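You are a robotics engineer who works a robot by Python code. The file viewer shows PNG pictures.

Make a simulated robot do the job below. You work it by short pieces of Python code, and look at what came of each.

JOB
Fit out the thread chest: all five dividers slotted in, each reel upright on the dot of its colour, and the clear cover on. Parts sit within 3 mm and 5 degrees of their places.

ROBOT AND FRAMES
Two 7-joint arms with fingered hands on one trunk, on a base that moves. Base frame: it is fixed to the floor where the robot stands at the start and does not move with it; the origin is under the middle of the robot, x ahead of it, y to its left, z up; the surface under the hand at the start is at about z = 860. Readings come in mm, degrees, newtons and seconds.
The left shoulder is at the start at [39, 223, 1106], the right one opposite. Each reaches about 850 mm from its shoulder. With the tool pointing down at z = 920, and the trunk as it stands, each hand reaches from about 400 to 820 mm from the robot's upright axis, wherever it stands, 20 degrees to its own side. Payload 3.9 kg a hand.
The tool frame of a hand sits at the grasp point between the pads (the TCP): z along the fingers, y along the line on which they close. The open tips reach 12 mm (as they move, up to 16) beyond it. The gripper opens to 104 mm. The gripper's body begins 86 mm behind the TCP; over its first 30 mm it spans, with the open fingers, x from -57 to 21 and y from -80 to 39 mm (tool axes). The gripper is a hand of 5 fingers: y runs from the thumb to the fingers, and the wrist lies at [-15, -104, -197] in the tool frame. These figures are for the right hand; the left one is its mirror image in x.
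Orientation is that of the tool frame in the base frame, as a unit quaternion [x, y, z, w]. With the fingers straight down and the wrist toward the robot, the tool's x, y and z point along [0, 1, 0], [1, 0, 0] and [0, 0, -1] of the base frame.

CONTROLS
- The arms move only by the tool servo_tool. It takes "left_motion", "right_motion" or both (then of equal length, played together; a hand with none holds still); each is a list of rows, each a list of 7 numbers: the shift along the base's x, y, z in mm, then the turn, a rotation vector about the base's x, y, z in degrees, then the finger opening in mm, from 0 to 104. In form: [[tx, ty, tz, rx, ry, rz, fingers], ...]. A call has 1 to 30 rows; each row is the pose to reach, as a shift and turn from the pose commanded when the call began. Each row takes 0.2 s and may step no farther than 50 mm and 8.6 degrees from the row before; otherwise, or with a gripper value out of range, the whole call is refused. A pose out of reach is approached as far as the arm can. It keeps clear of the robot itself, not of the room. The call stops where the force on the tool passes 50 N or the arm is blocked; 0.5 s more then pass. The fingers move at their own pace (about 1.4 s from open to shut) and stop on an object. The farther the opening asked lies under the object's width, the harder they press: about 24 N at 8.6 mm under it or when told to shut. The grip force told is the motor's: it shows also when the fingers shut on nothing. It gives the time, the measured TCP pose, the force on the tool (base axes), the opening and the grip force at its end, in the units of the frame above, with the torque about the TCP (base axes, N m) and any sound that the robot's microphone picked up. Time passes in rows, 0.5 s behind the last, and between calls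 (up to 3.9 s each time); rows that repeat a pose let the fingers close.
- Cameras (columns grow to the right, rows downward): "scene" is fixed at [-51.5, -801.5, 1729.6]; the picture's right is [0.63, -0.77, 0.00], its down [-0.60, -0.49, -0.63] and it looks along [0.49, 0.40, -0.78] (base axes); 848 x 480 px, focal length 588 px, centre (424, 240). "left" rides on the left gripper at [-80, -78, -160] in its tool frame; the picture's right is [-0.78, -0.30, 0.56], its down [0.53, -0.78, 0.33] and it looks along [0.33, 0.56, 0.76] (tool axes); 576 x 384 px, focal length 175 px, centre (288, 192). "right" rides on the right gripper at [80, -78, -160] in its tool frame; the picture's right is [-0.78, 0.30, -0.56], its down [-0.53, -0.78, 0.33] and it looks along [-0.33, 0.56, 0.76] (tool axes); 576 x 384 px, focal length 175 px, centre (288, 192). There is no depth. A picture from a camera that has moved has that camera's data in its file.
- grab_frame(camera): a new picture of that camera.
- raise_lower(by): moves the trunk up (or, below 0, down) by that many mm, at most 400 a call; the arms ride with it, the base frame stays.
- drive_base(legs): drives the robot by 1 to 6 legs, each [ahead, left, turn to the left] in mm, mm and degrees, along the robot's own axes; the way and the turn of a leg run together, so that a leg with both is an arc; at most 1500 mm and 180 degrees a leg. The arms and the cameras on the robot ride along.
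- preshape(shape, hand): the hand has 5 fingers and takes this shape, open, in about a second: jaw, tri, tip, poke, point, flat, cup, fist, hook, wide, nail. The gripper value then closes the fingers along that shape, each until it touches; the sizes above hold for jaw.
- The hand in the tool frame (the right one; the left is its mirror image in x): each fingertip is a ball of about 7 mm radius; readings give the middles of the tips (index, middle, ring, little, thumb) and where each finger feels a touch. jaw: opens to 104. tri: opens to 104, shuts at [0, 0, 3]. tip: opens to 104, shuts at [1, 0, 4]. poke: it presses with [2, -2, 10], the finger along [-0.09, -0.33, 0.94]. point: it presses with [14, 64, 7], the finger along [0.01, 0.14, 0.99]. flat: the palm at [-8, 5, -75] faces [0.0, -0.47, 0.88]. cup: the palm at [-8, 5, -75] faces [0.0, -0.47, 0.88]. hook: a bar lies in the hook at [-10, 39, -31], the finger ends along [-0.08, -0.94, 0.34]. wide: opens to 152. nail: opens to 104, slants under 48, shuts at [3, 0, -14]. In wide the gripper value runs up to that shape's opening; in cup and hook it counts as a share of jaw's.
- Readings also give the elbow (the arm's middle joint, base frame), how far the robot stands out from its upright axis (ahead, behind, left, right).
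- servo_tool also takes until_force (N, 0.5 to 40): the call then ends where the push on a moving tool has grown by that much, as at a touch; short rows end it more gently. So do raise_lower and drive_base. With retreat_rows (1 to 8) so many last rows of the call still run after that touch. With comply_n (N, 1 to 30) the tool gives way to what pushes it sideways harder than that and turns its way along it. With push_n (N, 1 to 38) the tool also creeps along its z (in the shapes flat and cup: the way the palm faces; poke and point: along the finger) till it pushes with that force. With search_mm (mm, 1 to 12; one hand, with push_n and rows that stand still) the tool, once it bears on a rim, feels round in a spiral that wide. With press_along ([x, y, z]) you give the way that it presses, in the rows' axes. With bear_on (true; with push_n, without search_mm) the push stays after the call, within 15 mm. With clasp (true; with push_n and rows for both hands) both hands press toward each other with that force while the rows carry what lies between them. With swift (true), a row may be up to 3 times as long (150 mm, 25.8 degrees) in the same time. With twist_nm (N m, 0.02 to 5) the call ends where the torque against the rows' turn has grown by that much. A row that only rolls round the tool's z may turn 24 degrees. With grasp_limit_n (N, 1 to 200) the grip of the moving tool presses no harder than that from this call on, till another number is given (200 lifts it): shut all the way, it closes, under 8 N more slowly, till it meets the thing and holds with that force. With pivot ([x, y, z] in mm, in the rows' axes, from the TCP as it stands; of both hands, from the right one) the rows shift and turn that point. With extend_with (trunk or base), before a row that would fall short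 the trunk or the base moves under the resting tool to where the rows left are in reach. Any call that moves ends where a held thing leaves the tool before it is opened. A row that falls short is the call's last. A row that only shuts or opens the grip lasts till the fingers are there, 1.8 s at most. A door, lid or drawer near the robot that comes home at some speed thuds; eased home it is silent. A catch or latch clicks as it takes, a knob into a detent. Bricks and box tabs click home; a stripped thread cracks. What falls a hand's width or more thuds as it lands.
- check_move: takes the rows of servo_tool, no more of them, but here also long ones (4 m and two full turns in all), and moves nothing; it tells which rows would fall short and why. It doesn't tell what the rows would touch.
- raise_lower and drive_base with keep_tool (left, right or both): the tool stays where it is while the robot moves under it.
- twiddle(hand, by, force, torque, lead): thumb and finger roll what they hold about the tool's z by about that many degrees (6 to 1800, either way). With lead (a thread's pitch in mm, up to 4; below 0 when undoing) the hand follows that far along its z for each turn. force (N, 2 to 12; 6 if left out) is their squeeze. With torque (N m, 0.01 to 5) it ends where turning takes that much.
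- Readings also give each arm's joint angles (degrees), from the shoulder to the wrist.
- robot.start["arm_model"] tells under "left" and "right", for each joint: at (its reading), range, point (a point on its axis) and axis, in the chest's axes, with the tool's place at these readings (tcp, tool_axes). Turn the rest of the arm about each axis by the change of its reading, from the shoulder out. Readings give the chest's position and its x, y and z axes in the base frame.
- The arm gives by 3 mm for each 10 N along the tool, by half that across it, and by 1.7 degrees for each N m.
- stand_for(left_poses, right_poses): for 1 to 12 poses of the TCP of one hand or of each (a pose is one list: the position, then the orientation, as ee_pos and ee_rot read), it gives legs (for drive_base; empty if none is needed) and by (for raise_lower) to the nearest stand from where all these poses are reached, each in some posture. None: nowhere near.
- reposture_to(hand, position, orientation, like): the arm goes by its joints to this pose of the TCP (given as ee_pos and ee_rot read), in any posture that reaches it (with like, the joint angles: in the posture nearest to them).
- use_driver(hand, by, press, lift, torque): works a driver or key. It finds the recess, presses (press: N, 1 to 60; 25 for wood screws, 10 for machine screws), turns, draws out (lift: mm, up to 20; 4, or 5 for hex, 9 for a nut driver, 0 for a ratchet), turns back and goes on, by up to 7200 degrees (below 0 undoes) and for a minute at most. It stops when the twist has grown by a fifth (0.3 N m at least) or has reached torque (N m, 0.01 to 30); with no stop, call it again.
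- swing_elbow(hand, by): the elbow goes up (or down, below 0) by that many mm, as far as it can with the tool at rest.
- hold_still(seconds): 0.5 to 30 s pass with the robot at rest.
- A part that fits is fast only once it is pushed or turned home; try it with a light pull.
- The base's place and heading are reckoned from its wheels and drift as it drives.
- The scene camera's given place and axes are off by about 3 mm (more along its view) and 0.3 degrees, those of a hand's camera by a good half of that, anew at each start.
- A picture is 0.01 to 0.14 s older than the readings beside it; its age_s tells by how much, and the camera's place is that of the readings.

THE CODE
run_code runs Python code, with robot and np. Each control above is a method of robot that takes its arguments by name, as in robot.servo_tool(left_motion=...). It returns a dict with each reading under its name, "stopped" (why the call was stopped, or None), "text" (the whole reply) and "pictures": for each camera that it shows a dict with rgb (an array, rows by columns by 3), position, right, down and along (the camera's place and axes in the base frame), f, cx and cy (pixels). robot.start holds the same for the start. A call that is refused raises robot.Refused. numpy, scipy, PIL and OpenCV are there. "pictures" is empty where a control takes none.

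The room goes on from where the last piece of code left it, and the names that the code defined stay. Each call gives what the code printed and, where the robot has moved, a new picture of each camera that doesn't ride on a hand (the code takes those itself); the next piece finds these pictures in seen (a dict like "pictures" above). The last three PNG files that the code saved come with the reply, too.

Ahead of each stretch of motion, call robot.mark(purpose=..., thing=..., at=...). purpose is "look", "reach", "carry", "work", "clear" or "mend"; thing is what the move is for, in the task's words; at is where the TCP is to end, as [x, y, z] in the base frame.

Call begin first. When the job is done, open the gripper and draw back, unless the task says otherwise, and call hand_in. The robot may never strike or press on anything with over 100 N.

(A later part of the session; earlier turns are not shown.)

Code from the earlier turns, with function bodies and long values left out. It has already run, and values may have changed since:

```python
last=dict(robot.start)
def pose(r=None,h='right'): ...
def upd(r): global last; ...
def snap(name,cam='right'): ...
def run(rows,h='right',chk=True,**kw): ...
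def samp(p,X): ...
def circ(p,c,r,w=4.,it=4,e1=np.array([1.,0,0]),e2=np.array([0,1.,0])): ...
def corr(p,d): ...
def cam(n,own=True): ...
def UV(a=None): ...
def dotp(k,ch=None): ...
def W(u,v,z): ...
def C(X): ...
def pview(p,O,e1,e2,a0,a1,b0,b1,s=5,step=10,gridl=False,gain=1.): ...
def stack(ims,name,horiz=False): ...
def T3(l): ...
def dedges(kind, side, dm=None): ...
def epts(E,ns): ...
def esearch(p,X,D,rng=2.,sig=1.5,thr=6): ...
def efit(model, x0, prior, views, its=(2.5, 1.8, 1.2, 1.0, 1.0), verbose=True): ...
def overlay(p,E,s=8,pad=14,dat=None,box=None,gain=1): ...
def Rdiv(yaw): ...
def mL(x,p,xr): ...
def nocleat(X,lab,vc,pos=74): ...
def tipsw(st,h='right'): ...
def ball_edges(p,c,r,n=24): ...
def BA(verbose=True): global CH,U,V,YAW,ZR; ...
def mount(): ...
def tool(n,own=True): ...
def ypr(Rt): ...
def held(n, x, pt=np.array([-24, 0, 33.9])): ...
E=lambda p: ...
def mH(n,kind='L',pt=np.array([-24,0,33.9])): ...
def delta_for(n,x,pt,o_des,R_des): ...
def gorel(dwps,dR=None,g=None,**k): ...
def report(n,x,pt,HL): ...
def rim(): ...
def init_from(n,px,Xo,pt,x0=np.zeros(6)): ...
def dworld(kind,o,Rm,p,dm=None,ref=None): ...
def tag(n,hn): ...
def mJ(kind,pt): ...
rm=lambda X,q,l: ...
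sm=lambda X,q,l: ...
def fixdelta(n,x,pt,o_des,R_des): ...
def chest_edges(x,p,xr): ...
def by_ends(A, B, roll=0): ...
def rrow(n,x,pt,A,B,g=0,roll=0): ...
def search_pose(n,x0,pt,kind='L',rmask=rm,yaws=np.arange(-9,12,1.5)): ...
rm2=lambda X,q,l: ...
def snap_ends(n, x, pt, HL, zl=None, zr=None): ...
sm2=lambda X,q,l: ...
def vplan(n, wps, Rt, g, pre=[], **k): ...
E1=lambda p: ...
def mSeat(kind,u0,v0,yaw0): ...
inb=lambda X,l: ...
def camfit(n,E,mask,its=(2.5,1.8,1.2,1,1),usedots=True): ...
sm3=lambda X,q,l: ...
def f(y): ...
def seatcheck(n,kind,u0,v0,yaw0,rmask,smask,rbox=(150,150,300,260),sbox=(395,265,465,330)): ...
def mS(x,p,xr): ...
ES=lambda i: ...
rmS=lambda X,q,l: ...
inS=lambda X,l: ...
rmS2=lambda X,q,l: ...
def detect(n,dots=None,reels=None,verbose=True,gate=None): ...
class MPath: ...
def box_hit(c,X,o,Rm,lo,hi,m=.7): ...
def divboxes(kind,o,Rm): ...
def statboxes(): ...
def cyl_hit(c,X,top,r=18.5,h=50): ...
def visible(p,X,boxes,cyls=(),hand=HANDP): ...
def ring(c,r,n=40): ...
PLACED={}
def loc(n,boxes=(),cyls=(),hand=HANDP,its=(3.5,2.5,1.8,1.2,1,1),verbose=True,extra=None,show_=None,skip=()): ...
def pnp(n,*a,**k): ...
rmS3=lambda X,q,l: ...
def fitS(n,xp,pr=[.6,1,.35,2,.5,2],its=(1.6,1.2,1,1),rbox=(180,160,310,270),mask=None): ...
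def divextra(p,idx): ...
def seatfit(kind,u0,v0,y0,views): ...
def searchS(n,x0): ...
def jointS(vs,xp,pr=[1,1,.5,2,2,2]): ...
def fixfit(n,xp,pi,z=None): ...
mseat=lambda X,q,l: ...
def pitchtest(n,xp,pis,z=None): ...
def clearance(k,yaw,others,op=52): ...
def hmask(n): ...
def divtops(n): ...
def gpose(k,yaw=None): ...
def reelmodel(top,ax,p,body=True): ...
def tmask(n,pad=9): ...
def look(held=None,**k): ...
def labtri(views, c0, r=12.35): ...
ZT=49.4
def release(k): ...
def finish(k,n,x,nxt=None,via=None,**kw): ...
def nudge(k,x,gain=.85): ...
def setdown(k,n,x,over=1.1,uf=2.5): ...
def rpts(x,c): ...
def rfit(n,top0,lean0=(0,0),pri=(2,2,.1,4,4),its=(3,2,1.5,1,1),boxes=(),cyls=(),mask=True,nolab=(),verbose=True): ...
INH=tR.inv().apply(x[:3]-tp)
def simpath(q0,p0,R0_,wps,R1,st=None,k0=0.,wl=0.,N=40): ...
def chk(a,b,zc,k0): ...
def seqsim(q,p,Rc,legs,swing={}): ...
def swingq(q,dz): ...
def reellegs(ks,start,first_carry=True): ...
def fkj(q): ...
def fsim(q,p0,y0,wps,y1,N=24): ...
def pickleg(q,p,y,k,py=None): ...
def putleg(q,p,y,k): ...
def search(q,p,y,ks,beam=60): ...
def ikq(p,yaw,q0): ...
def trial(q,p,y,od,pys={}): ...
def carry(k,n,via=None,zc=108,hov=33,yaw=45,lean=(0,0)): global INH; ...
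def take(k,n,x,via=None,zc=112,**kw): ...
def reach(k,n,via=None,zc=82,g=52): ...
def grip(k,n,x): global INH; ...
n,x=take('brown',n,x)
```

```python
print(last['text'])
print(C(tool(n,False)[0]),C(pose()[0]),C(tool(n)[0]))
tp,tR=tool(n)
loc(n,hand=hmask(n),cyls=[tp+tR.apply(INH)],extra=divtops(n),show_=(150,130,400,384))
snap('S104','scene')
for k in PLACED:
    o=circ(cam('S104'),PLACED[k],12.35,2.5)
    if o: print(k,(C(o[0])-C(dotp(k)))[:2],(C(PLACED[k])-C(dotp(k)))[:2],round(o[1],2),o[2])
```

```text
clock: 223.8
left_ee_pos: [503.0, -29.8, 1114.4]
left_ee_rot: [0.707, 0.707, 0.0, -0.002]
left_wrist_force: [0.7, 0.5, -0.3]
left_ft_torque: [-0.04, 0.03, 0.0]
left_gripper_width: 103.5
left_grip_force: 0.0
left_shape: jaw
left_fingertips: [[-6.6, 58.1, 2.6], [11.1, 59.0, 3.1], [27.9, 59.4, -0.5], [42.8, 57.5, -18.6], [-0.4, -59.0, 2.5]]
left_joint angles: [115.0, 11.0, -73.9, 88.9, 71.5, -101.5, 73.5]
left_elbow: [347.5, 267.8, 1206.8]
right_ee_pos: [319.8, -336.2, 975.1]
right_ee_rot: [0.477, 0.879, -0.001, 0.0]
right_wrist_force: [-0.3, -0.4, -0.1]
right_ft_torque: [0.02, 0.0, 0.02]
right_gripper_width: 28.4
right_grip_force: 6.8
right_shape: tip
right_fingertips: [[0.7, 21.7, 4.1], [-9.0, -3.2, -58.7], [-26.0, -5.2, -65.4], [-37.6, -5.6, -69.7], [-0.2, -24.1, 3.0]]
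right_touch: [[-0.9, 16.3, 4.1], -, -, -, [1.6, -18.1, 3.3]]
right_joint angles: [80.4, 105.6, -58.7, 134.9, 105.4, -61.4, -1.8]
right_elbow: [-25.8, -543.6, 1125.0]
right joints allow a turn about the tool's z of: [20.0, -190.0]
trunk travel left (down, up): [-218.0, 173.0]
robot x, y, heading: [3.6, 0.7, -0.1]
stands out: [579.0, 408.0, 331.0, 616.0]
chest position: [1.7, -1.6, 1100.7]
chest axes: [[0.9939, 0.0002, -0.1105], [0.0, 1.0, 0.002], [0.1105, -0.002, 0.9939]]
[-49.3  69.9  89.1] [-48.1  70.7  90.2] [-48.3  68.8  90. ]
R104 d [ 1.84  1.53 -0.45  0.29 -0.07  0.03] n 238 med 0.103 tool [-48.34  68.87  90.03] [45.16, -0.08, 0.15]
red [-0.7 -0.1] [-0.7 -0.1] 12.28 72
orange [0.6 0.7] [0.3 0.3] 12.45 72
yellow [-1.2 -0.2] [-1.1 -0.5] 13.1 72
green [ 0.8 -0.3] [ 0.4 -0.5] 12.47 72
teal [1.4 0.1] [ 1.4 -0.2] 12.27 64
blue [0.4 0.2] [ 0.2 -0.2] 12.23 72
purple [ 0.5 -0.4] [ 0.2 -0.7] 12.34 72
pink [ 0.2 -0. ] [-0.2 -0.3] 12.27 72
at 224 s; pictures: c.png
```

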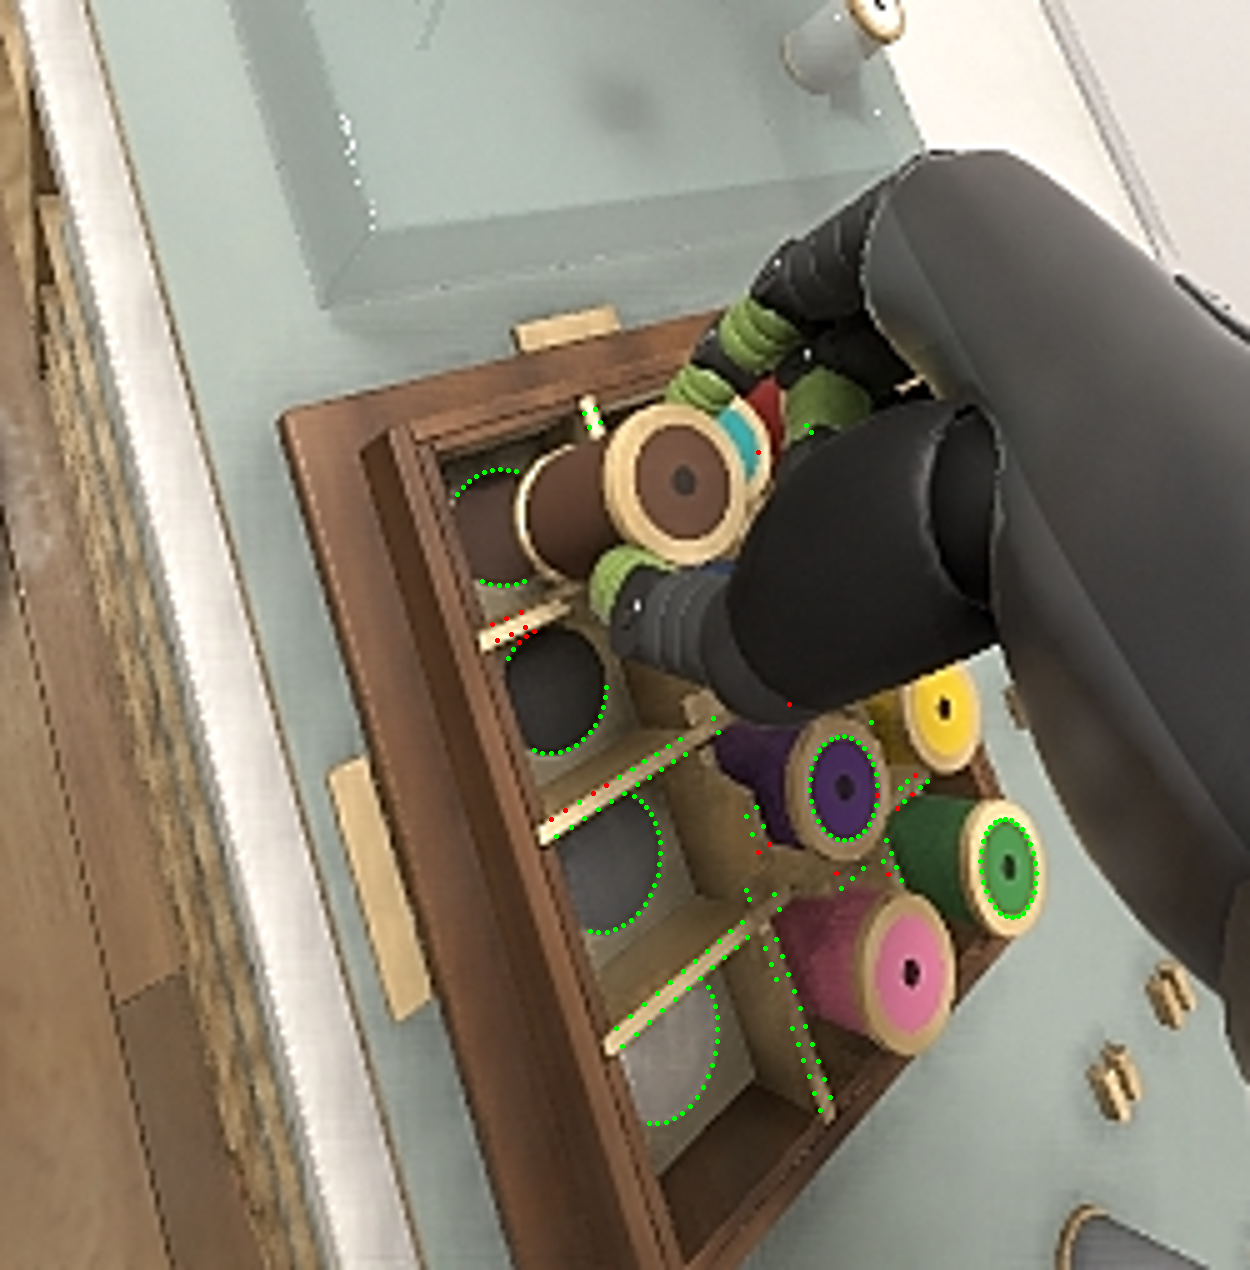

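```python
n=look(held=INH);tp,tR=tool(n)
x,im=rfit(n,tp+tR.apply(INH),x[3:],pri=(2,2,.1,.7,.7),its=(2,1.5,1,.9,.8))
d=dotp('brown')+[0,0,ZT+33]-x[:3];print(d)
run([[*(d*[a,a,b]),0,0,0,0] for a,b in[(.5,.25),(.9,.7),(1,1)]])
n=look(held=INH);tp,tR=tool(n)
x,im=rfit(n,tp+tR.apply(INH),x[3:],pri=(2,2,.1,.7,.7),its=(2,1.5,1,.9,.8));im.save('a.png');print(last['chest position'])
```

```text
R105 d [ 1.87  1.6  -0.46  0.31 -0.06  0.04] n 238 med 0.103 tool [-48.33  68.84  90.04] [45.16, -0.07, 0.16]
R105 top [-49.05  67.92  95.69] lean [-0.36 -0.05] in tool [-0.12 -1.15 -5.65] bb 20 -0.06 bot 18 0.39 lab 36 0.10 side 11 0.00 top 14 0.40 und 10 0.11
[  1.9   3.8 -13.3]
t=224.8 stop=None p=[ 321.4 -332.8  960.2] yaw=33.03 tilt=(-0.05,-0.10) F=[0.3, -0.7, 0.1] T=[0.01, 0.0, 0.01] w=28.4 gf=6.5 q=[79.0, 105.6, -60.7, 136.0, 102.8, -58.5, -1.1]
   | right_touch: [[-0.9, 15.4, 3.5], -, -, -, [1.9, -18.4, 3.5]]
   | right joints allow a turn about the tool's z of: [20.0, -190.0]
R106 d [ 0.52  2.54 -0.35  0.14 -0.04  0.04] n 225 med 0.101 tool [-47.69  72.88  75.45] [45.16, -0.05, 0.09]
R106 top [-48.38  71.96  81.09] lean [-0.29 -0.05] in tool [-0.14 -1.13 -5.65] bb 20 -0.01 bot 14 0.19 lab 36 0.10 side 12 0.40 top 14 0.45 und 10 0.16
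[1.6, -1.5, 1100.7]
at 225 s; pictures: scene, a.png
```

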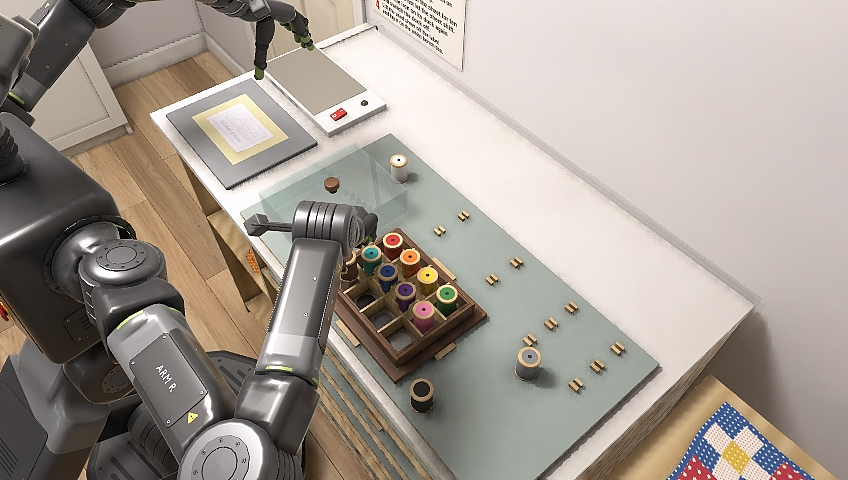

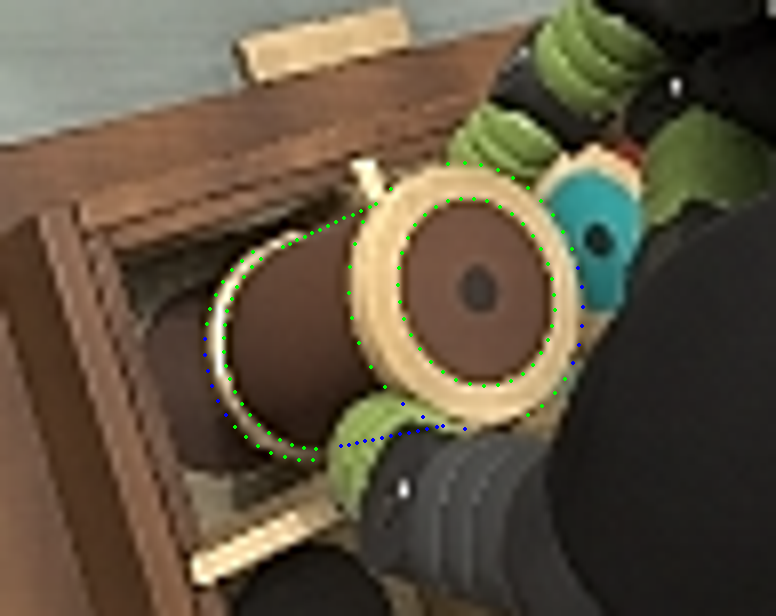

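```python
n,x=finish('brown',n,x,'black');print(C(np.array(last['right_elbow'])),last['chest position'])
```

```text
t=226.3 stop=None p=[ 320.3 -331.6  934.8] yaw=33.03 tilt=(-0.05,-0.10) F=[1.3, -0.4, -0.2] T=[-0.02, -0.01, -0.01] w=28.4 gf=6.9 q=[78.2, 106.1, -65.8, 137.1, 98.8, -54.0, -1.2]
   | right_touch: [[-0.6, 15.8, 3.4], -, -, -, [0.3, -17.3, 3.1]]
   | right joints allow a turn about the tool's z of: [20.0, -200.0]
R107 d [ 0.97  1.19 -0.32  0.09  0.02  0.06] n 179 med 0.102 tool [-47.41  73.93  48.77] [45.02, -0.12, 0.03]
R107 top [-48.1   73.07  54.42] lean [-0.28 -0.08] in tool [-0.1  -1.11 -5.65] bb 12 0.01 bot 9 0.30 lab 36 0.10 side 11 0.39 top 14 0.40 und 10 0.11
shift [-0.2 -1. ] 5.023480817745849
t=228.2 stop=stopped in row 5 (right hand): the force on the tool changed by as much as was asked; the commanded pose now lies on the row's line, as far along as the tool got p=[ 321.2 -334.   929.4] yaw=33.03 tilt=(-0.05,-0.10) F=[0.2, -0.1, 1.1] T=[0.0, -0.03, 0.03] w=28.9 gf=7.9 q=[77.7, 106.4, -66.6, 137.0, 98.4, -53.0, -1.8]
   | right_touch: [[-1.0, 16.2, 4.6], -, -, -, [0.2, -17.9, 3.3]]
   | right joints allow a turn about the tool's z of: [20.0, -200.0]
   | stopped in row 5 (right hand): the force on the tool changed by as much as was asked; the commanded pose now lies on the row's line, as far along as the tool got
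R108 d [ 0.35  1.28 -0.11  0.1  -0.17 -0.1 ] n 172 med 0.101 tool [-47.18  72.39  44.26] [45.15, -0.11, 0.09]
R108 top [-47.03  71.17  49.38] lean [ 0.13 -0.1 ] in tool [-0.94 -0.76 -5.12] bb 9 0.07 bot 6 -0.06 lab 36 0.00 side 12 0.43 top 14 0.25 und 10 0.04
t=229.7 stop=None p=[ 321.3 -334.1  929.1] yaw=33.03 tilt=(-0.05,-0.10) F=[0.4, -0.4, -0.7] T=[-0.06, 0.02, 0.02] w=45.7 gf=0.1 q=[77.6, 106.4, -66.6, 137.0, 98.4, -53.0, -1.8]
   | right_mean force: [0.06, -0.04, 0.11]
   | right joints allow a turn about the tool's z of: [20.0, -200.0]
R109 d [ 0.09  1.19  0.09  0.04 -0.13 -0.12] n 164 med 0.102 tool [-47.    72.36  43.82] [45.12, -0.1, 0.02]
R109 top [-47.06  70.73  49.38] lean [ 0.04 -0.13] in tool [-1.1  -1.2  -5.57] bb 9 0.01 bot 7 0.21 lab 36 0.01 side 18 0.34 top 12 0.21 und 14 -0.04
brown off dot [ 0.9 -1.3]
11 rows
t=232.5 stop=None p=[ 235.7 -562.9  918.8] yaw=32.77 tilt=(0.20,-0.11) F=[-0.3, 0.0, 0.6] T=[-0.03, 0.01, -0.02] w=50.7 gf=0.1 q=[88.5, 123.9, -83.2, 103.4, 125.4, -67.8, -59.5]
   | right joints allow a turn about the tool's z of: [240.0, -140.0]
R110 d [-0.15  0.41  1.88  0.19  0.07 -0.04] n 402 med 0.102 tool [ -82.22 -169.82   32.  ] [44.68, 0.32, 0.02]
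R110 top [ -83.94 -170.71   37.78] lean [-0.48 -0.24] in tool [ 0.56 -1.83 -5.79] bb 20 0.08 bot 20 0.08 lab 36 0.10 side 24 0.02 top 15 0.50 und 14 0.00
[-444.4 -188.3  234.7] [2.5, -2.1, 1098.7]
at 232 s; pictures: scene, a.png
```

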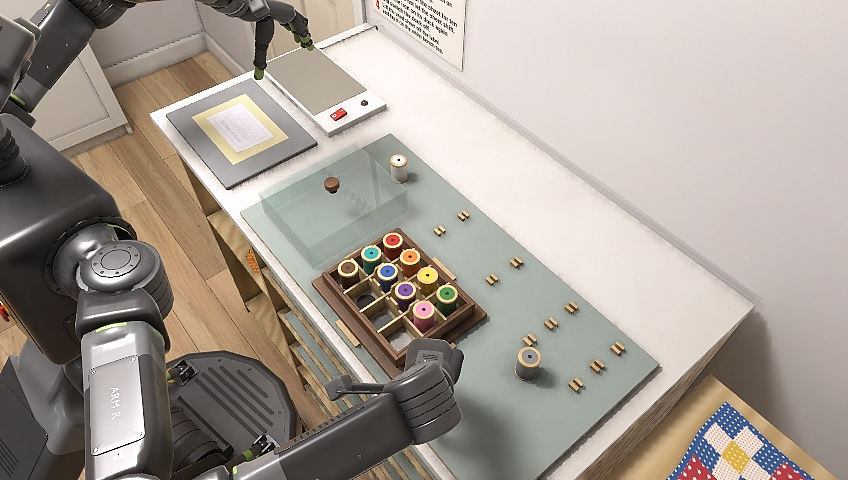

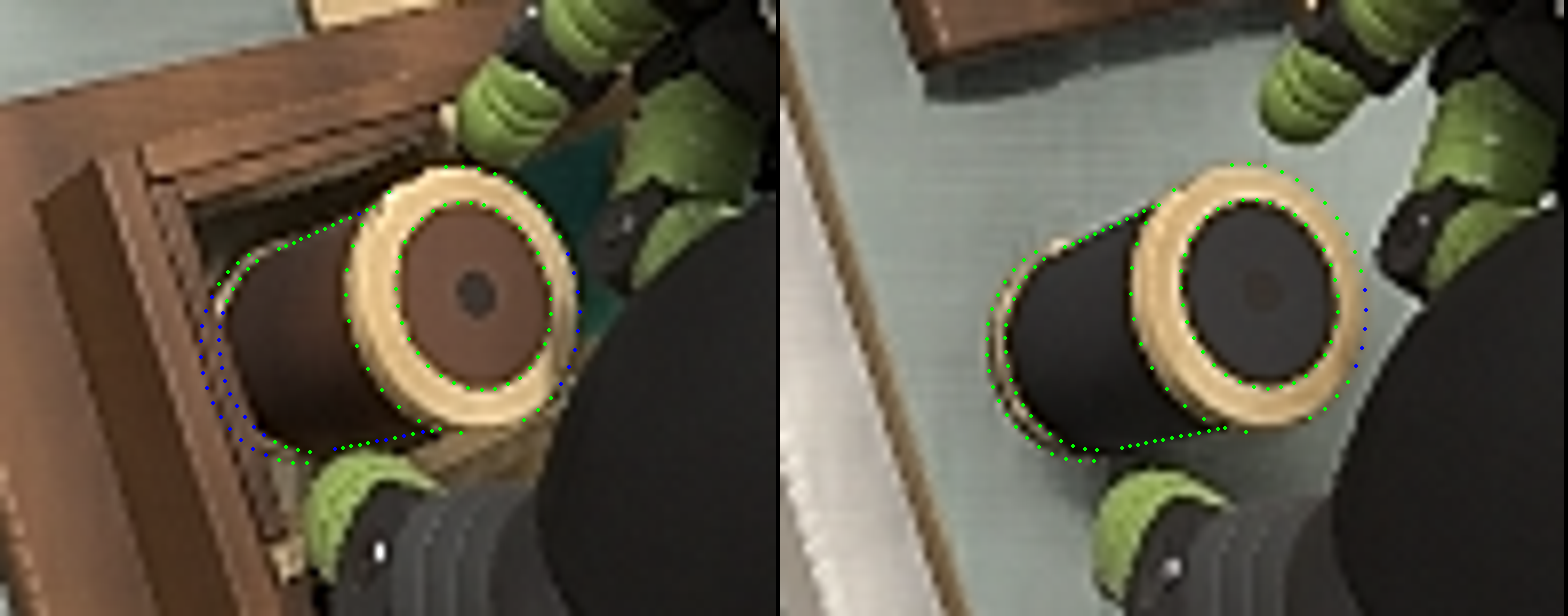

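```python
def scheck(name):
    snap(name,'scene')
    for k in PLACED:
        o=circ(cam(name),PLACED[k],12.35,2.5)
        if o: print(k,'scene',(C(o[0])-C(dotp(k)))[:2],'hand',(C(PLACED[k])-C(dotp(k)))[:2],round(o[1],2),o[2])
scheck('S110')
X=labtri(['S110','R110'],PLACED['brown'])
n,x=take('black',n,x)
```

```text
red scene [-0.7 -0.1] hand [-0.7 -0.1] 12.27 72
orange scene [0.6 0.7] hand [0.3 0.3] 12.42 72
yellow scene [-1.5  0.3] hand [-1.1 -0.5] 13.65 40
green scene [ 0.8 -0.3] hand [ 0.4 -0.5] 12.46 72
teal scene [1.4 0.1] hand [ 1.4 -0.2] 12.21 72
blue scene [0.4 0.2] hand [ 0.2 -0.2] 12.19 72
purple scene [ 0.5 -0.4] hand [ 0.2 -0.7] 12.29 72
pink scene [0.2 0. ] hand [-0.2 -0.3] 12.48 72
brown scene [ 1.1 -0.3] hand [ 0.9 -1.3] 12.2 72
S110 [-46.9  71.7  49.4] 12.2 72
R110 [-46.9  71.1  49.4] 12.3 72
tri [-46.7  71.8  49.1] [0.16, 0.16]
correction [ 0.  -1.4 -1.5]
t=234.3 stop=None p=[ 233.7 -563.6  919.4] yaw=32.51 tilt=(0.15,-0.21) F=[-0.6, -0.1, 0.4] T=[0.01, -0.02, 0.02] w=29.9 gf=6.3 q=[88.5, 124.0, -82.8, 103.4, 125.4, -68.1, -59.4]
   | right_mean force: [0.3, -0.21, 0.27]
   | right_touch: [[-1.0, 16.0, 3.4], -, -, -, [0.0, -17.6, 3.2]]
   | right joints allow a turn about the tool's z of: [240.0, -80.0]
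R111 d [-0.62  0.46  1.11  0.03  0.02  0.1 ] n 385 med 0.1 tool [ -82.73 -170.15   33.36] [44.66, 0.3, 0.03]
R111 top [ -84.21 -171.34   37.76] lean [-1.01 -0.94] in tool [ 0.17 -1.87 -4.4 ] bb 19 0.06 bot 20 0.10 lab 36 0.11 side 12 0.06 top 18 0.36 und 10 0.20
11 rows
t=236.9 stop=None p=[ 308.8 -381.2  974.7] yaw=33.18 tilt=(0.04,-0.41) F=[0.1, -0.5, -0.2] T=[-0.02, 0.01, 0.0] w=29.6 gf=7.4 q=[79.0, 112.3, -60.8, 130.2, 112.1, -60.0, -15.0]
   | right_touch: [[0.0, 16.5, 3.9], -, -, -, [0.6, -17.8, 3.3]]
   | right joints allow a turn about the tool's z of: [40.0, -100.0]
R112 d [ 0.06  1.45 -0.33 -0.02  0.05 -0.03] n 263 med 0.194 tool [-49.67  23.66  89.33] [45.12, 0.04, -0.31]
R112 top [-50.73  22.25  93.65] lean [-0.85 -0.19] in tool [-0.26 -1.76 -4.32] bb 19 -0.05 bot 16 0.26 lab 36 0.12 side 9 0.09 top 17 0.43 und 10 0.09
at 237 s; pictures: scene, a.png
```

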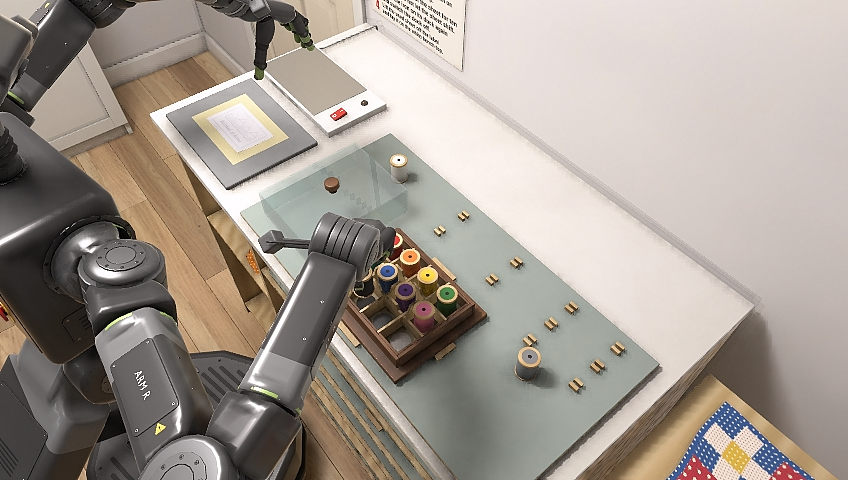

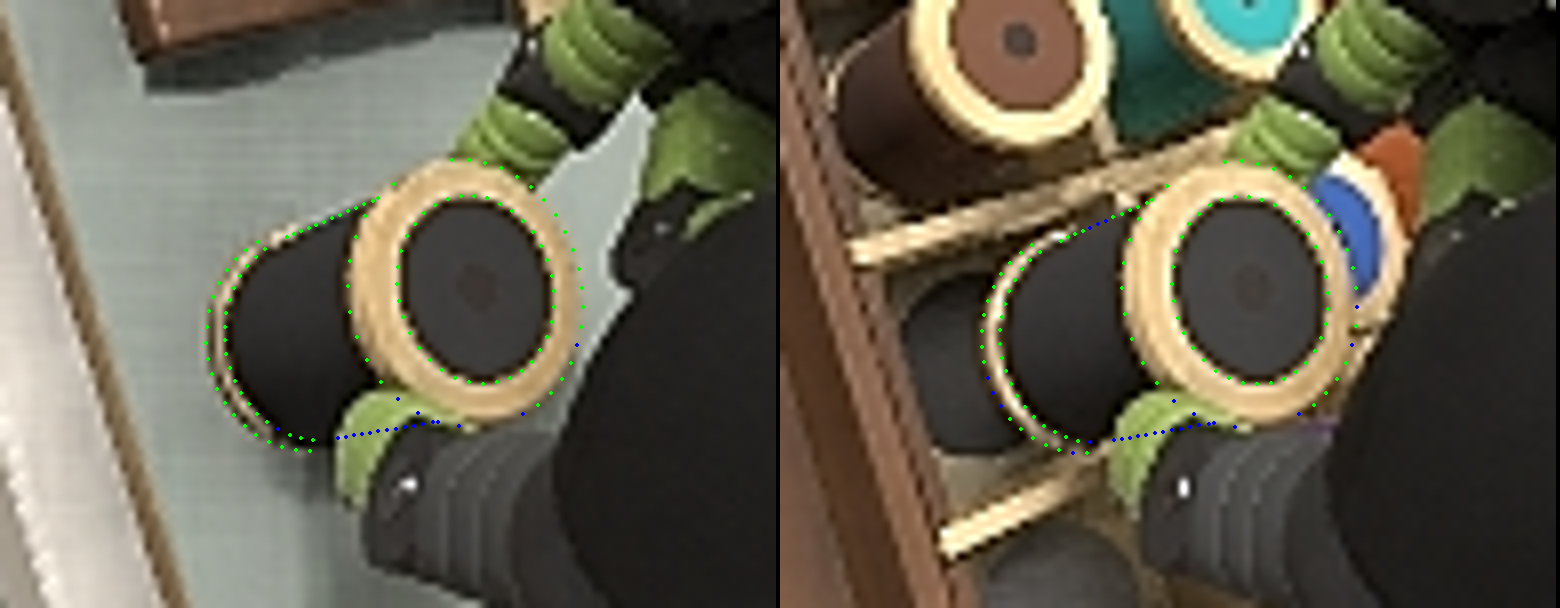

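```python
PLACED['brown']=W(-46.9,71.6,49.3)
for k in ('orange','green','teal','blue','purple','pink'):
    o=circ(cam('S110'),PLACED[k],12.35,2.5);PLACED[k]=(PLACED[k]+o[0])/2
tp,tR=tool(n);loc(n,hand=hmask(n),cyls=[tp+tR.apply(INH)],extra=divtops(n));tp,tR=tool(n)
x,im=rfit(n,tp+tR.apply(INH),x[3:],pri=(2,2,.1,.7,.7),its=(2,1.5,1,.9,.8))
n,x=finish('black',n,x,'grey');print(C(np.array(last['right_elbow'])),last['chest position'])
```

```text
R112 d [ 0.57  0.98 -0.55 -0.07 -0.05 -0.01] n 261 med 0.106 tool [-49.68  23.84  89.69] [45.11, -0.08, -0.32]
R112 top [-50.72  22.44  94.02] lean [-0.79 -0.13] in tool [-0.26 -1.75 -4.32] bb 19 -0.05 bot 17 0.26 lab 36 0.12 side 9 0.11 top 17 0.42 und 10 0.09
t=238.2 stop=None p=[ 312.3 -379.2  937. ] yaw=33.18 tilt=(0.09,-0.31) F=[0.3, 0.1, -0.3] T=[-0.04, -0.01, 0.0] w=29.6 gf=6.8 q=[78.0, 112.4, -68.2, 131.6, 107.5, -53.2, -16.0]
   | right_touch: [[0.4, 14.8, 3.8], -, -, -, [0.0, -18.0, 3.7]]
   | right joints allow a turn about the tool's z of: [30.0, -190.0]
R113 d [ 0.3   1.21 -0.58 -0.09  0.01  0.04] n 168 med 0.106 tool [-47.41  25.95  51.7 ] [45.08, 0.03, -0.25]
R113 top [-48.5   24.57  56.03] lean [-0.77 -0.18] in tool [-0.22 -1.76 -4.32] bb 12 0.05 bot 9 0.20 lab 36 0.10 side 11 0.60 top 17 0.30 und 10 0.09
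shift [-0.  -0.6] 6.6254535981125855
t=239.5 stop=stopped in row 4 (right hand): the force on the tool changed by as much as was asked; the commanded pose now lies on the row's line, as far along as the tool got p=[ 311.  -379.1  930.7] yaw=33.18 tilt=(0.04,-0.41) F=[-0.4, -0.1, 0.7] T=[0.01, 0.02, 0.0] w=29.5 gf=7.1 q=[77.6, 112.5, -69.1, 131.7, 107.0, -52.2, -16.3]
   | right_touch: [[-0.8, 16.1, 4.3], -, -, -, [0.2, -17.4, 2.8]]
   | right joints allow a turn about the tool's z of: [30.0, -190.0]
   | stopped in row 4 (right hand): the force on the tool changed by as much as was asked; the commanded pose now lies on the row's line, as far along as the tool got
R114 d [ 0.9   0.55 -0.29 -0.16 -0.03  0.08] n 172 med 0.103 tool [-47.76  25.78  46.17] [45.03, -0.0, -0.41]
R114 top [-47.87  24.34  49.4 ] lean [-0.16 -0.28] in tool [-0.95 -1.11 -3.22] bb 9 0.08 bot 5 0.27 lab 36 -0.01 side 11 0.53 top 17 0.16 und 10 -0.05
t=241.3 stop=None p=[ 311.5 -378.8  930.5] yaw=33.18 tilt=(0.04,-0.41) F=[0.6, 0.2, -0.1] T=[0.02, 0.0, 0.02] w=44.6 gf=0.1 q=[77.5, 112.4, -69.1, 131.7, 106.8, -52.1, -16.1]
   | right_mean force: [0.0, -0.02, 0.25]
   | right joints allow a turn about the tool's z of: [30.0, -190.0]
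R115 d [ 0.64  0.93 -0.63 -0.03  0.05  0.1 ] n 159 med 0.103 tool [-47.52  26.19  46.23] [45.05, 0.13, -0.29]
R115 top [-47.63  24.48  49.44] lean [ 0.08 -0.46] in tool [-1.15 -1.3  -3.2 ] bb 6 -0.25 bot 5 -0.17 lab 36 0.01 side 20 0.12 top 17 0.11 und 12 -0.11
black off dot [0.4 0.5]
12 rows
t=244.1 stop=None p=[ 380.9 -660.6  919.1] yaw=33.28 tilt=(-0.05,0.16) F=[0.2, -0.4, 0.1] T=[-0.03, -0.01, 0.03] w=51.6 gf=0.1 q=[74.3, 91.1, -64.2, 59.4, 122.2, -78.2, -67.5]
   | right joints allow a turn about the tool's z of: [150.0, -40.0]
R116 d [-0.3  -0.72  2.07 -0.06 -0.   -0.07] n 256 med 0.102 tool [  79.66 -233.35   33.73] [45.2, -0.1, 0.03]
R116 top [  76.89 -233.58   37.83] lean [-0.12  0.07] in tool [ 1.81 -2.12 -4.1 ] bb 20 0.01 bot 20 0.05 lab 36 -0.02 side 23 0.10 top 20 0.36 und 13 0.18
[-265.4 -194.   215.2] [2.3, -3.0, 1101.3]
at 244 s; pictures: scene, a.png
```

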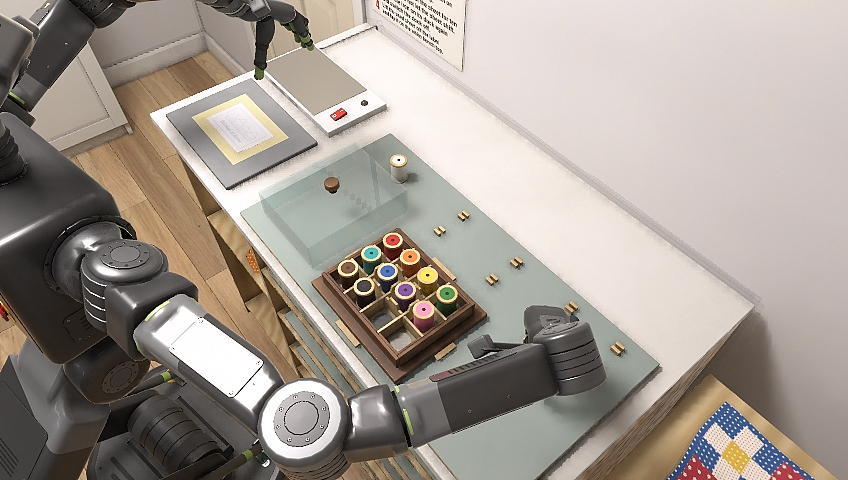

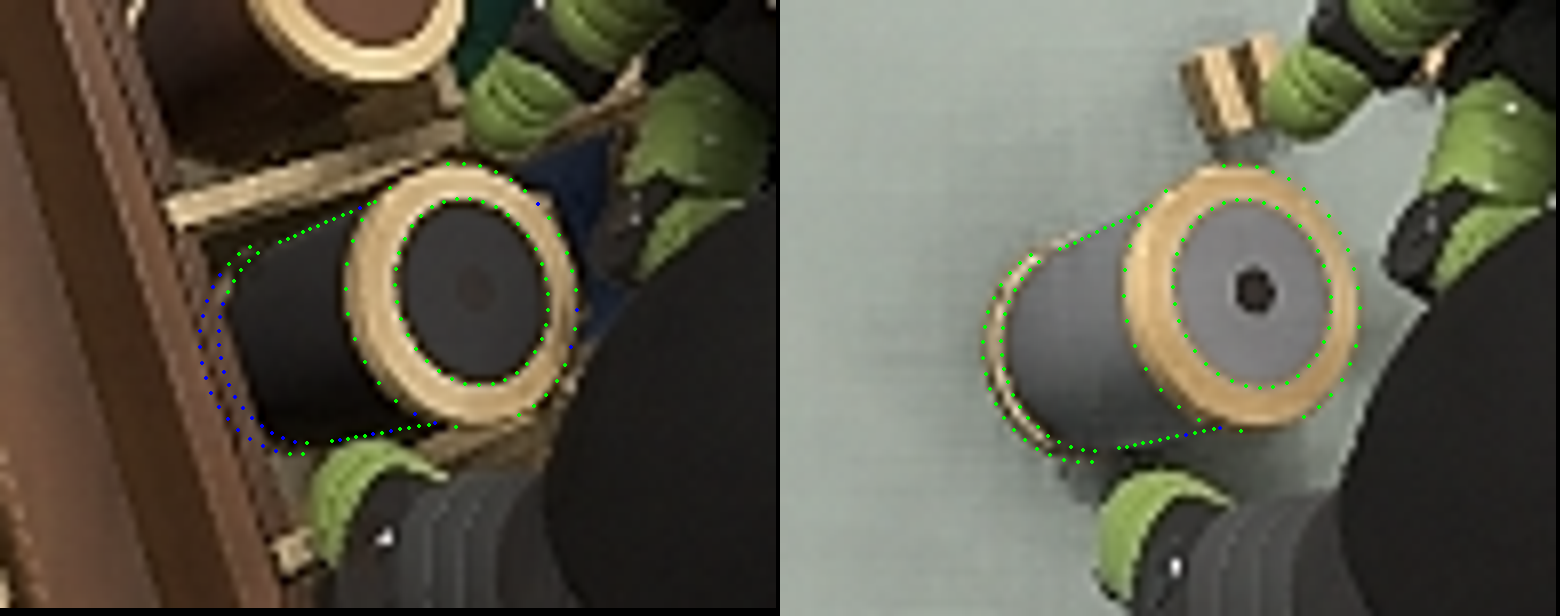

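```python
n,x=take('grey',n,x)
```

```text
correction [ 1.8 -1.7  0. ]
t=246.3 stop=None p=[ 377.2 -659.1  918. ] yaw=33.18 tilt=(-0.05,0.16) F=[0.8, -0.2, -0.1] T=[-0.02, -0.02, -0.01] w=31.6 gf=6.9 q=[74.0, 91.8, -64.5, 60.3, 122.8, -77.7, -67.5]
   | right_mean force: [0.07, 0.07, -0.09]
   | right_touch: [[-0.6, 15.9, 3.7], -, -, -, [-0.5, -17.9, 2.9]]
   | right joints allow a turn about the tool's z of: [150.0, -40.0]
R117 d [-0.84  0.16  0.53 -0.08  0.17  0.11] n 241 med 0.106 tool [  76.77 -232.78   33.05] [45.09, -0.03, 0.05]
R117 top [  76.44 -234.08   37.83] lean [-0.36 -0.68] in tool [-0.68 -1.15 -4.78] bb 20 0.05 bot 20 0.04 lab 36 -0.01 side 12 0.09 top 13 0.21 und 10 0.08
13 rows
t=249.3 stop=None p=[ 300.1 -427.2  973.6] yaw=33.18 tilt=(-0.05,0.16) F=[0.0, 0.7, 0.1] T=[-0.01, 0.03, 0.0] w=31.5 gf=6.9 q=[83.8, 115.4, -66.6, 123.4, 116.6, -63.3, -26.1]
   | right_touch: [[0.5, 16.0, 4.3], -, -, -, [-0.5, -17.9, 3.4]]
   | right joints allow a turn about the tool's z of: [100.0, -90.0]
R118 d [ 1.32  1.02  0.88 -0.07 -0.02  0.03] n 273 med 0.104 tool [-48.48 -23.57  88.68] [45.18, -0.09, 0.08]
R118 top [-48.57 -25.05  93.43] lean [-0.22 -0.46] in tool [-0.97 -1.12 -4.76] bb 19 0.01 bot 17 0.17 lab 36 -0.01 side 11 0.12 top 12 0.09 und 9 0.11
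at 249 s; pictures: scene, a.png
```

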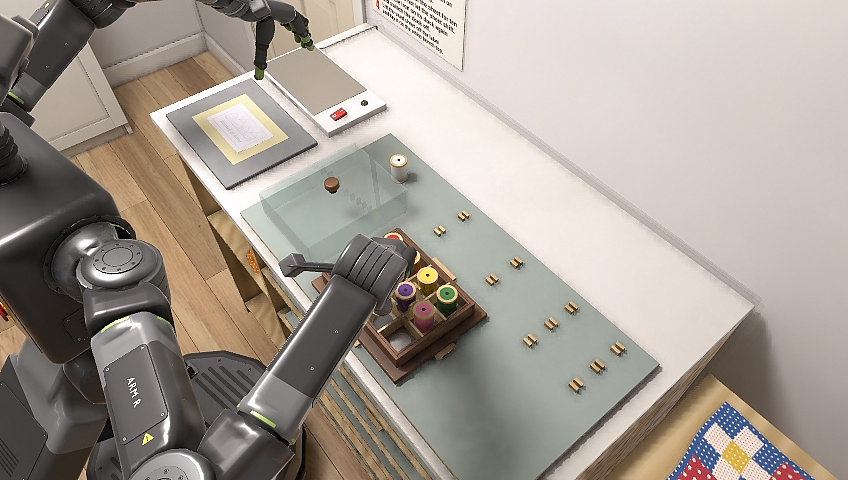

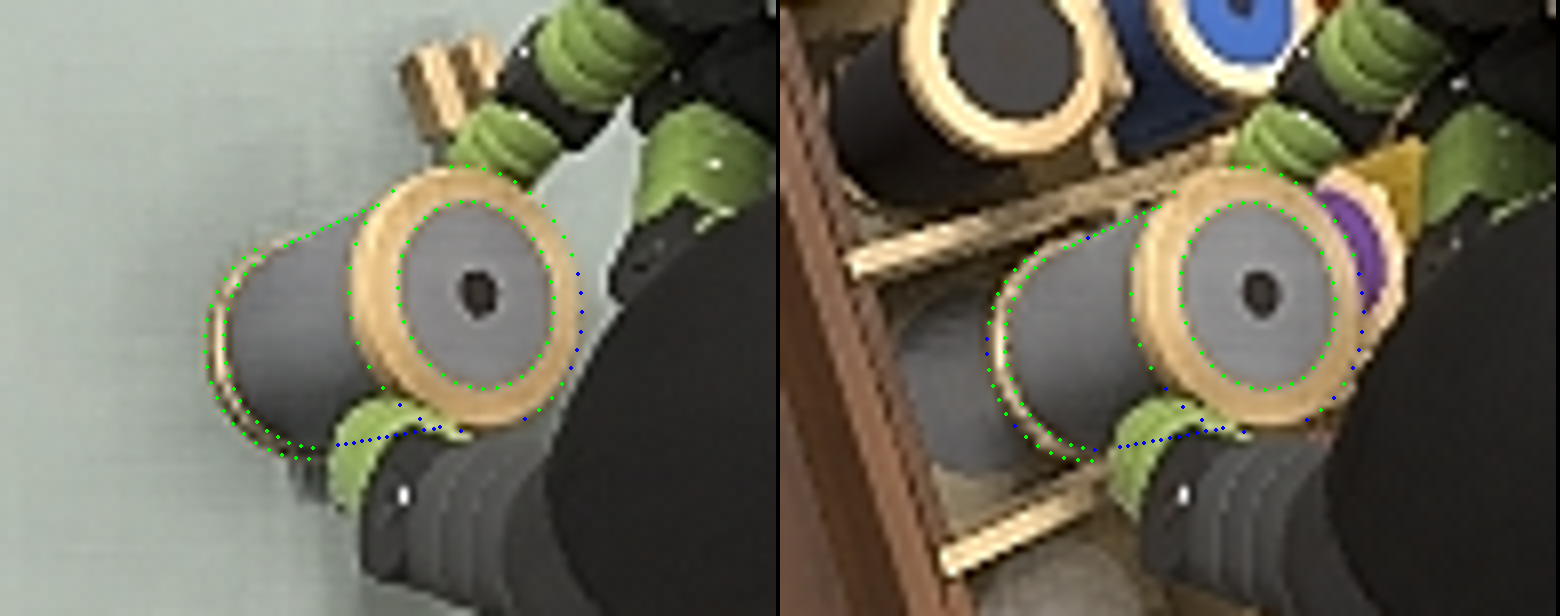

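```python
n,x=finish('grey',n,x,'white',zc=90);print(C(np.array(last['right_elbow'])),last['chest position'])
```

```text
t=250.6 stop=None p=[ 300.1 -426.2  935.4] yaw=32.77 tilt=(-0.15,0.21) F=[0.4, -1.2, -0.3] T=[-0.01, 0.0, -0.03] w=31.5 gf=6.8 q=[82.0, 116.4, -73.4, 125.2, 113.9, -55.9, -28.3]
   | right_touch: [[0.5, 15.2, 4.1], -, -, -, [-0.4, -18.1, 2.8]]
   | right joints allow a turn about the tool's z of: [60.0, -110.0]
R119 d [ 1.53  0.07  0.04 -0.07 -0.02 -0.08] n 231 med 0.101 tool [-49.52 -22.74  49.68] [44.71, -0.17, 0.18]
R119 top [-49.54 -24.2   54.44] lean [-0.24 -0.51] in tool [-1.   -1.04 -4.77] bb 9 0.09 bot 6 0.15 lab 36 -0.02 side 12 0.51 top 13 0.11 und 9 0.09
shift [ 1.3 -0.3] 5.037380876583825
t=251.9 stop=None p=[ 300.5 -427.8  929.5] yaw=32.77 tilt=(-0.15,0.21) F=[0.7, -0.1, 1.9] T=[-0.04, 0.0, -0.03] w=31.5 gf=6.4 q=[81.7, 116.2, -74.3, 125.0, 113.5, -54.9, -28.7]
   | right_touch: [[0.2, 15.6, 3.7], -, -, -, [-1.9, -17.6, 2.8]]
   | right joints allow a turn about the tool's z of: [60.0, -110.0]
R120 d [-0.47  0.37 -0.31  0.04 -0.   -0.01] n 234 med 0.101 tool [-47.73 -23.    44.52] [44.73, -0.08, 0.17]
R120 top [-47.59 -24.28  49.43] lean [-0.08 -0.72] in tool [-0.99 -0.8  -4.91] bb 9 0.07 bot 4 -0.28 lab 36 -0.09 side 12 0.16 top 14 0.15 und 8 0.01
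t=253.4 stop=None p=[ 301.6 -428.1  930.1] yaw=32.77 tilt=(-0.15,0.21) F=[1.0, 0.1, -0.5] T=[0.01, 0.02, -0.04] w=45.0 gf=0.1 q=[81.7, 116.2, -74.4, 125.0, 113.5, -54.9, -28.8]
   | right_mean force: [-0.16, 0.1, 0.57]
   | right joints allow a turn about the tool's z of: [60.0, -110.0]
R121 d [-0.33  0.42 -0.34  0.03 -0.03 -0.03] n 227 med 0.105 tool [-47.95 -23.36  43.95] [44.72, -0.16, 0.16]
R121 top [-47.7  -24.66  49.44] lean [ 0.12 -0.34] in tool [-1.07 -0.74 -5.5 ] bb 7 -0.04 bot 3 -0.07 lab 36 -0.00 side 20 0.27 top 12 0.09 und 14 -0.00
grey off dot [ 0.3 -0.7]
15 rows
t=256.8 stop=None p=[ 582.7 -219.7  918. ] yaw=51.36 tilt=(-0.15,-0.07) F=[-0.4, 0.4, -0.4] T=[0.02, -0.01, -0.03] w=50.2 gf=0.0 q=[82.4, 47.9, -64.5, 84.3, 90.5, -68.8, -19.1]
   | right joints allow a turn about the tool's z of: [190.0, -80.0]
R122 d [0. 0. 0. 0. 0. 0.] n 0 med nan tool [184.96 238.57  32.89] [63.22, -0.16, -0.06]
R122 top [183.76 236.33  37.88] lean [ 0.46 -0.31] in tool [ 0.07 -2.55 -4.99] bb 20 -0.69 bot 19 0.30 lab 36 -0.10 side 23 -0.16 top 19 0.30 und 14 0.05
[-72.9 -57.  162.7] [3.8, -2.1, 1102.1]
at 257 s; pictures: scene, a.png
```

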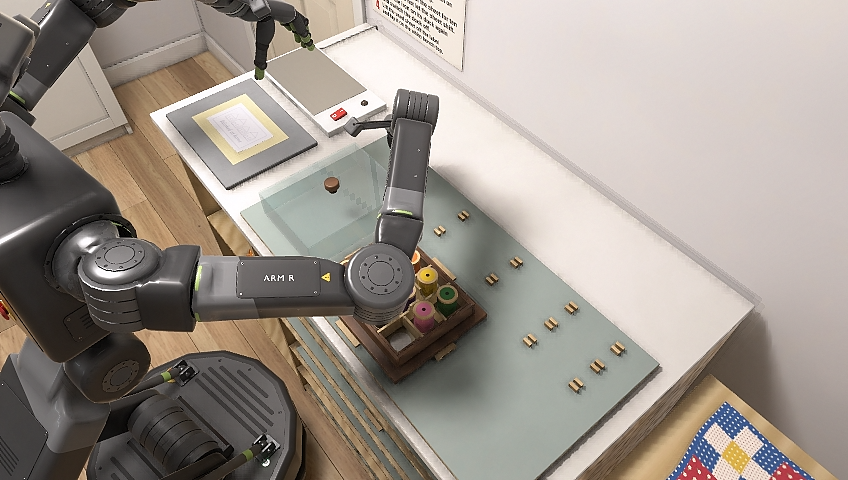

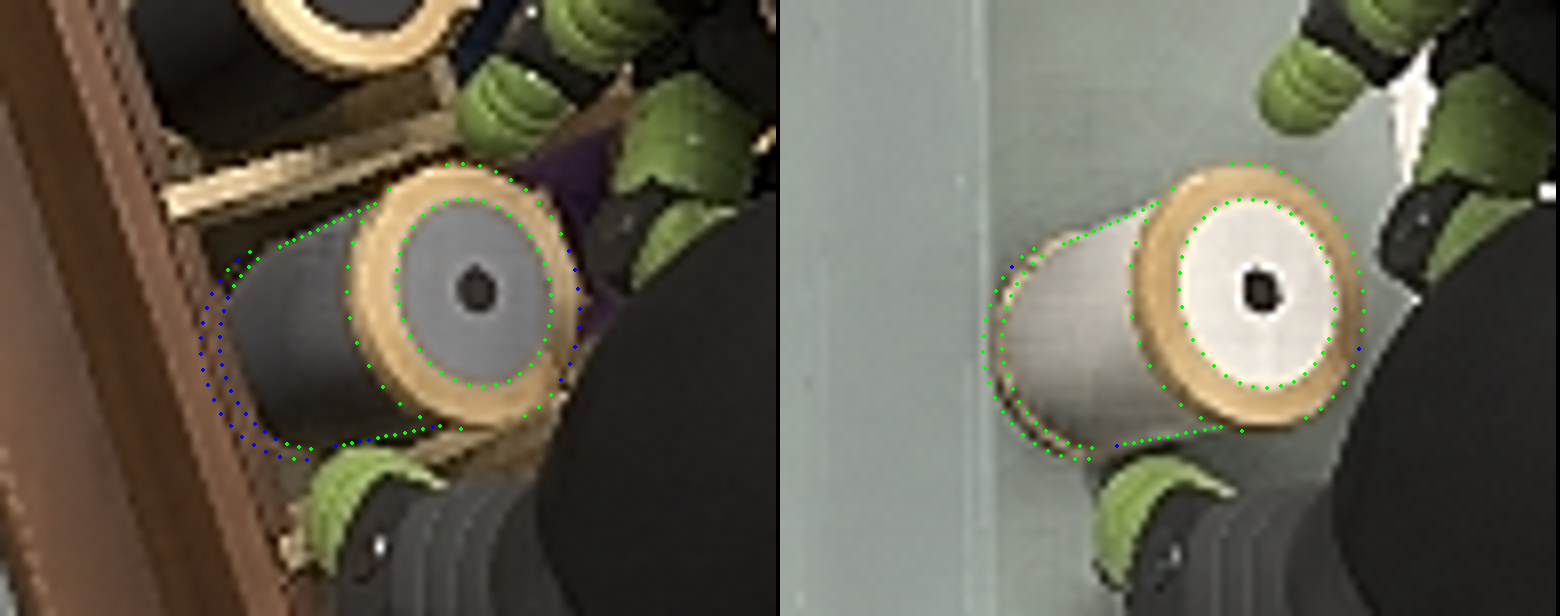

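```python
n,x=take('white',n,x,zc=116);print(C(np.array(last['right_elbow'])))
```

```text
correction [ 0.  -2.1  0. ]
t=258.9 stop=None p=[ 581.7 -222.4  920.1] yaw=51.32 tilt=(-0.15,-0.07) F=[0.9, 0.2, -0.3] T=[0.0, 0.01, -0.03] w=30.4 gf=7.7 q=[82.3, 48.3, -64.4, 84.6, 90.6, -68.9, -19.1]
   | right_mean force: [-0.01, -0.28, 0.1]
   | right_touch: [[0.6, 15.9, 4.5], -, -, -, [0.0, -17.4, 2.6]]
   | right joints allow a turn about the tool's z of: [190.0, -80.0]
R123 d [0. 0. 0. 0. 0. 0.] n 0 med nan tool [185.35 235.11  33.98] [63.21, -0.09, -0.13]
R123 top [184.98 234.48  37.93] lean [ 2.1  -0.45] in tool [ 0.04 -0.74 -3.94] bb 20 -0.14 bot 17 0.11 lab 36 -0.11 side 13 -0.00 top 20 -0.05 und 10 -0.06
18 rows
t=262.9 stop=None p=[ 290.4 -476.4  974.6] yaw=33.03 tilt=(0.05,-0.16) F=[0.4, -0.3, 0.0] T=[-0.02, 0.0, 0.0] w=30.3 gf=7.2 q=[85.3, 117.4, -68.8, 115.8, 120.1, -66.9, -36.0]
   | right_touch: [[0.5, 17.8, 4.1], -, -, -, [0.7, -18.0, 2.9]]
   | right joints allow a turn about the tool's z of: [120.0, -80.0]
R124 d [ 0.28 -0.04 -0.51 -0.08  0.1   0.04] n 365 med 0.102 tool [-47.42 -73.28  88.84] [44.87, 0.23, -0.21]
R124 top [-47.57 -73.98  92.85] lean [ 1.53 -0.87] in tool [-0.41 -0.61 -4.  ] bb 20 -0.17 bot 14 0.11 lab 36 -0.14 side 13 -0.12 top 17 -0.02 und 10 -0.18
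[-407.9 -193.1  243.8]
at 263 s; pictures: scene, a.png
```

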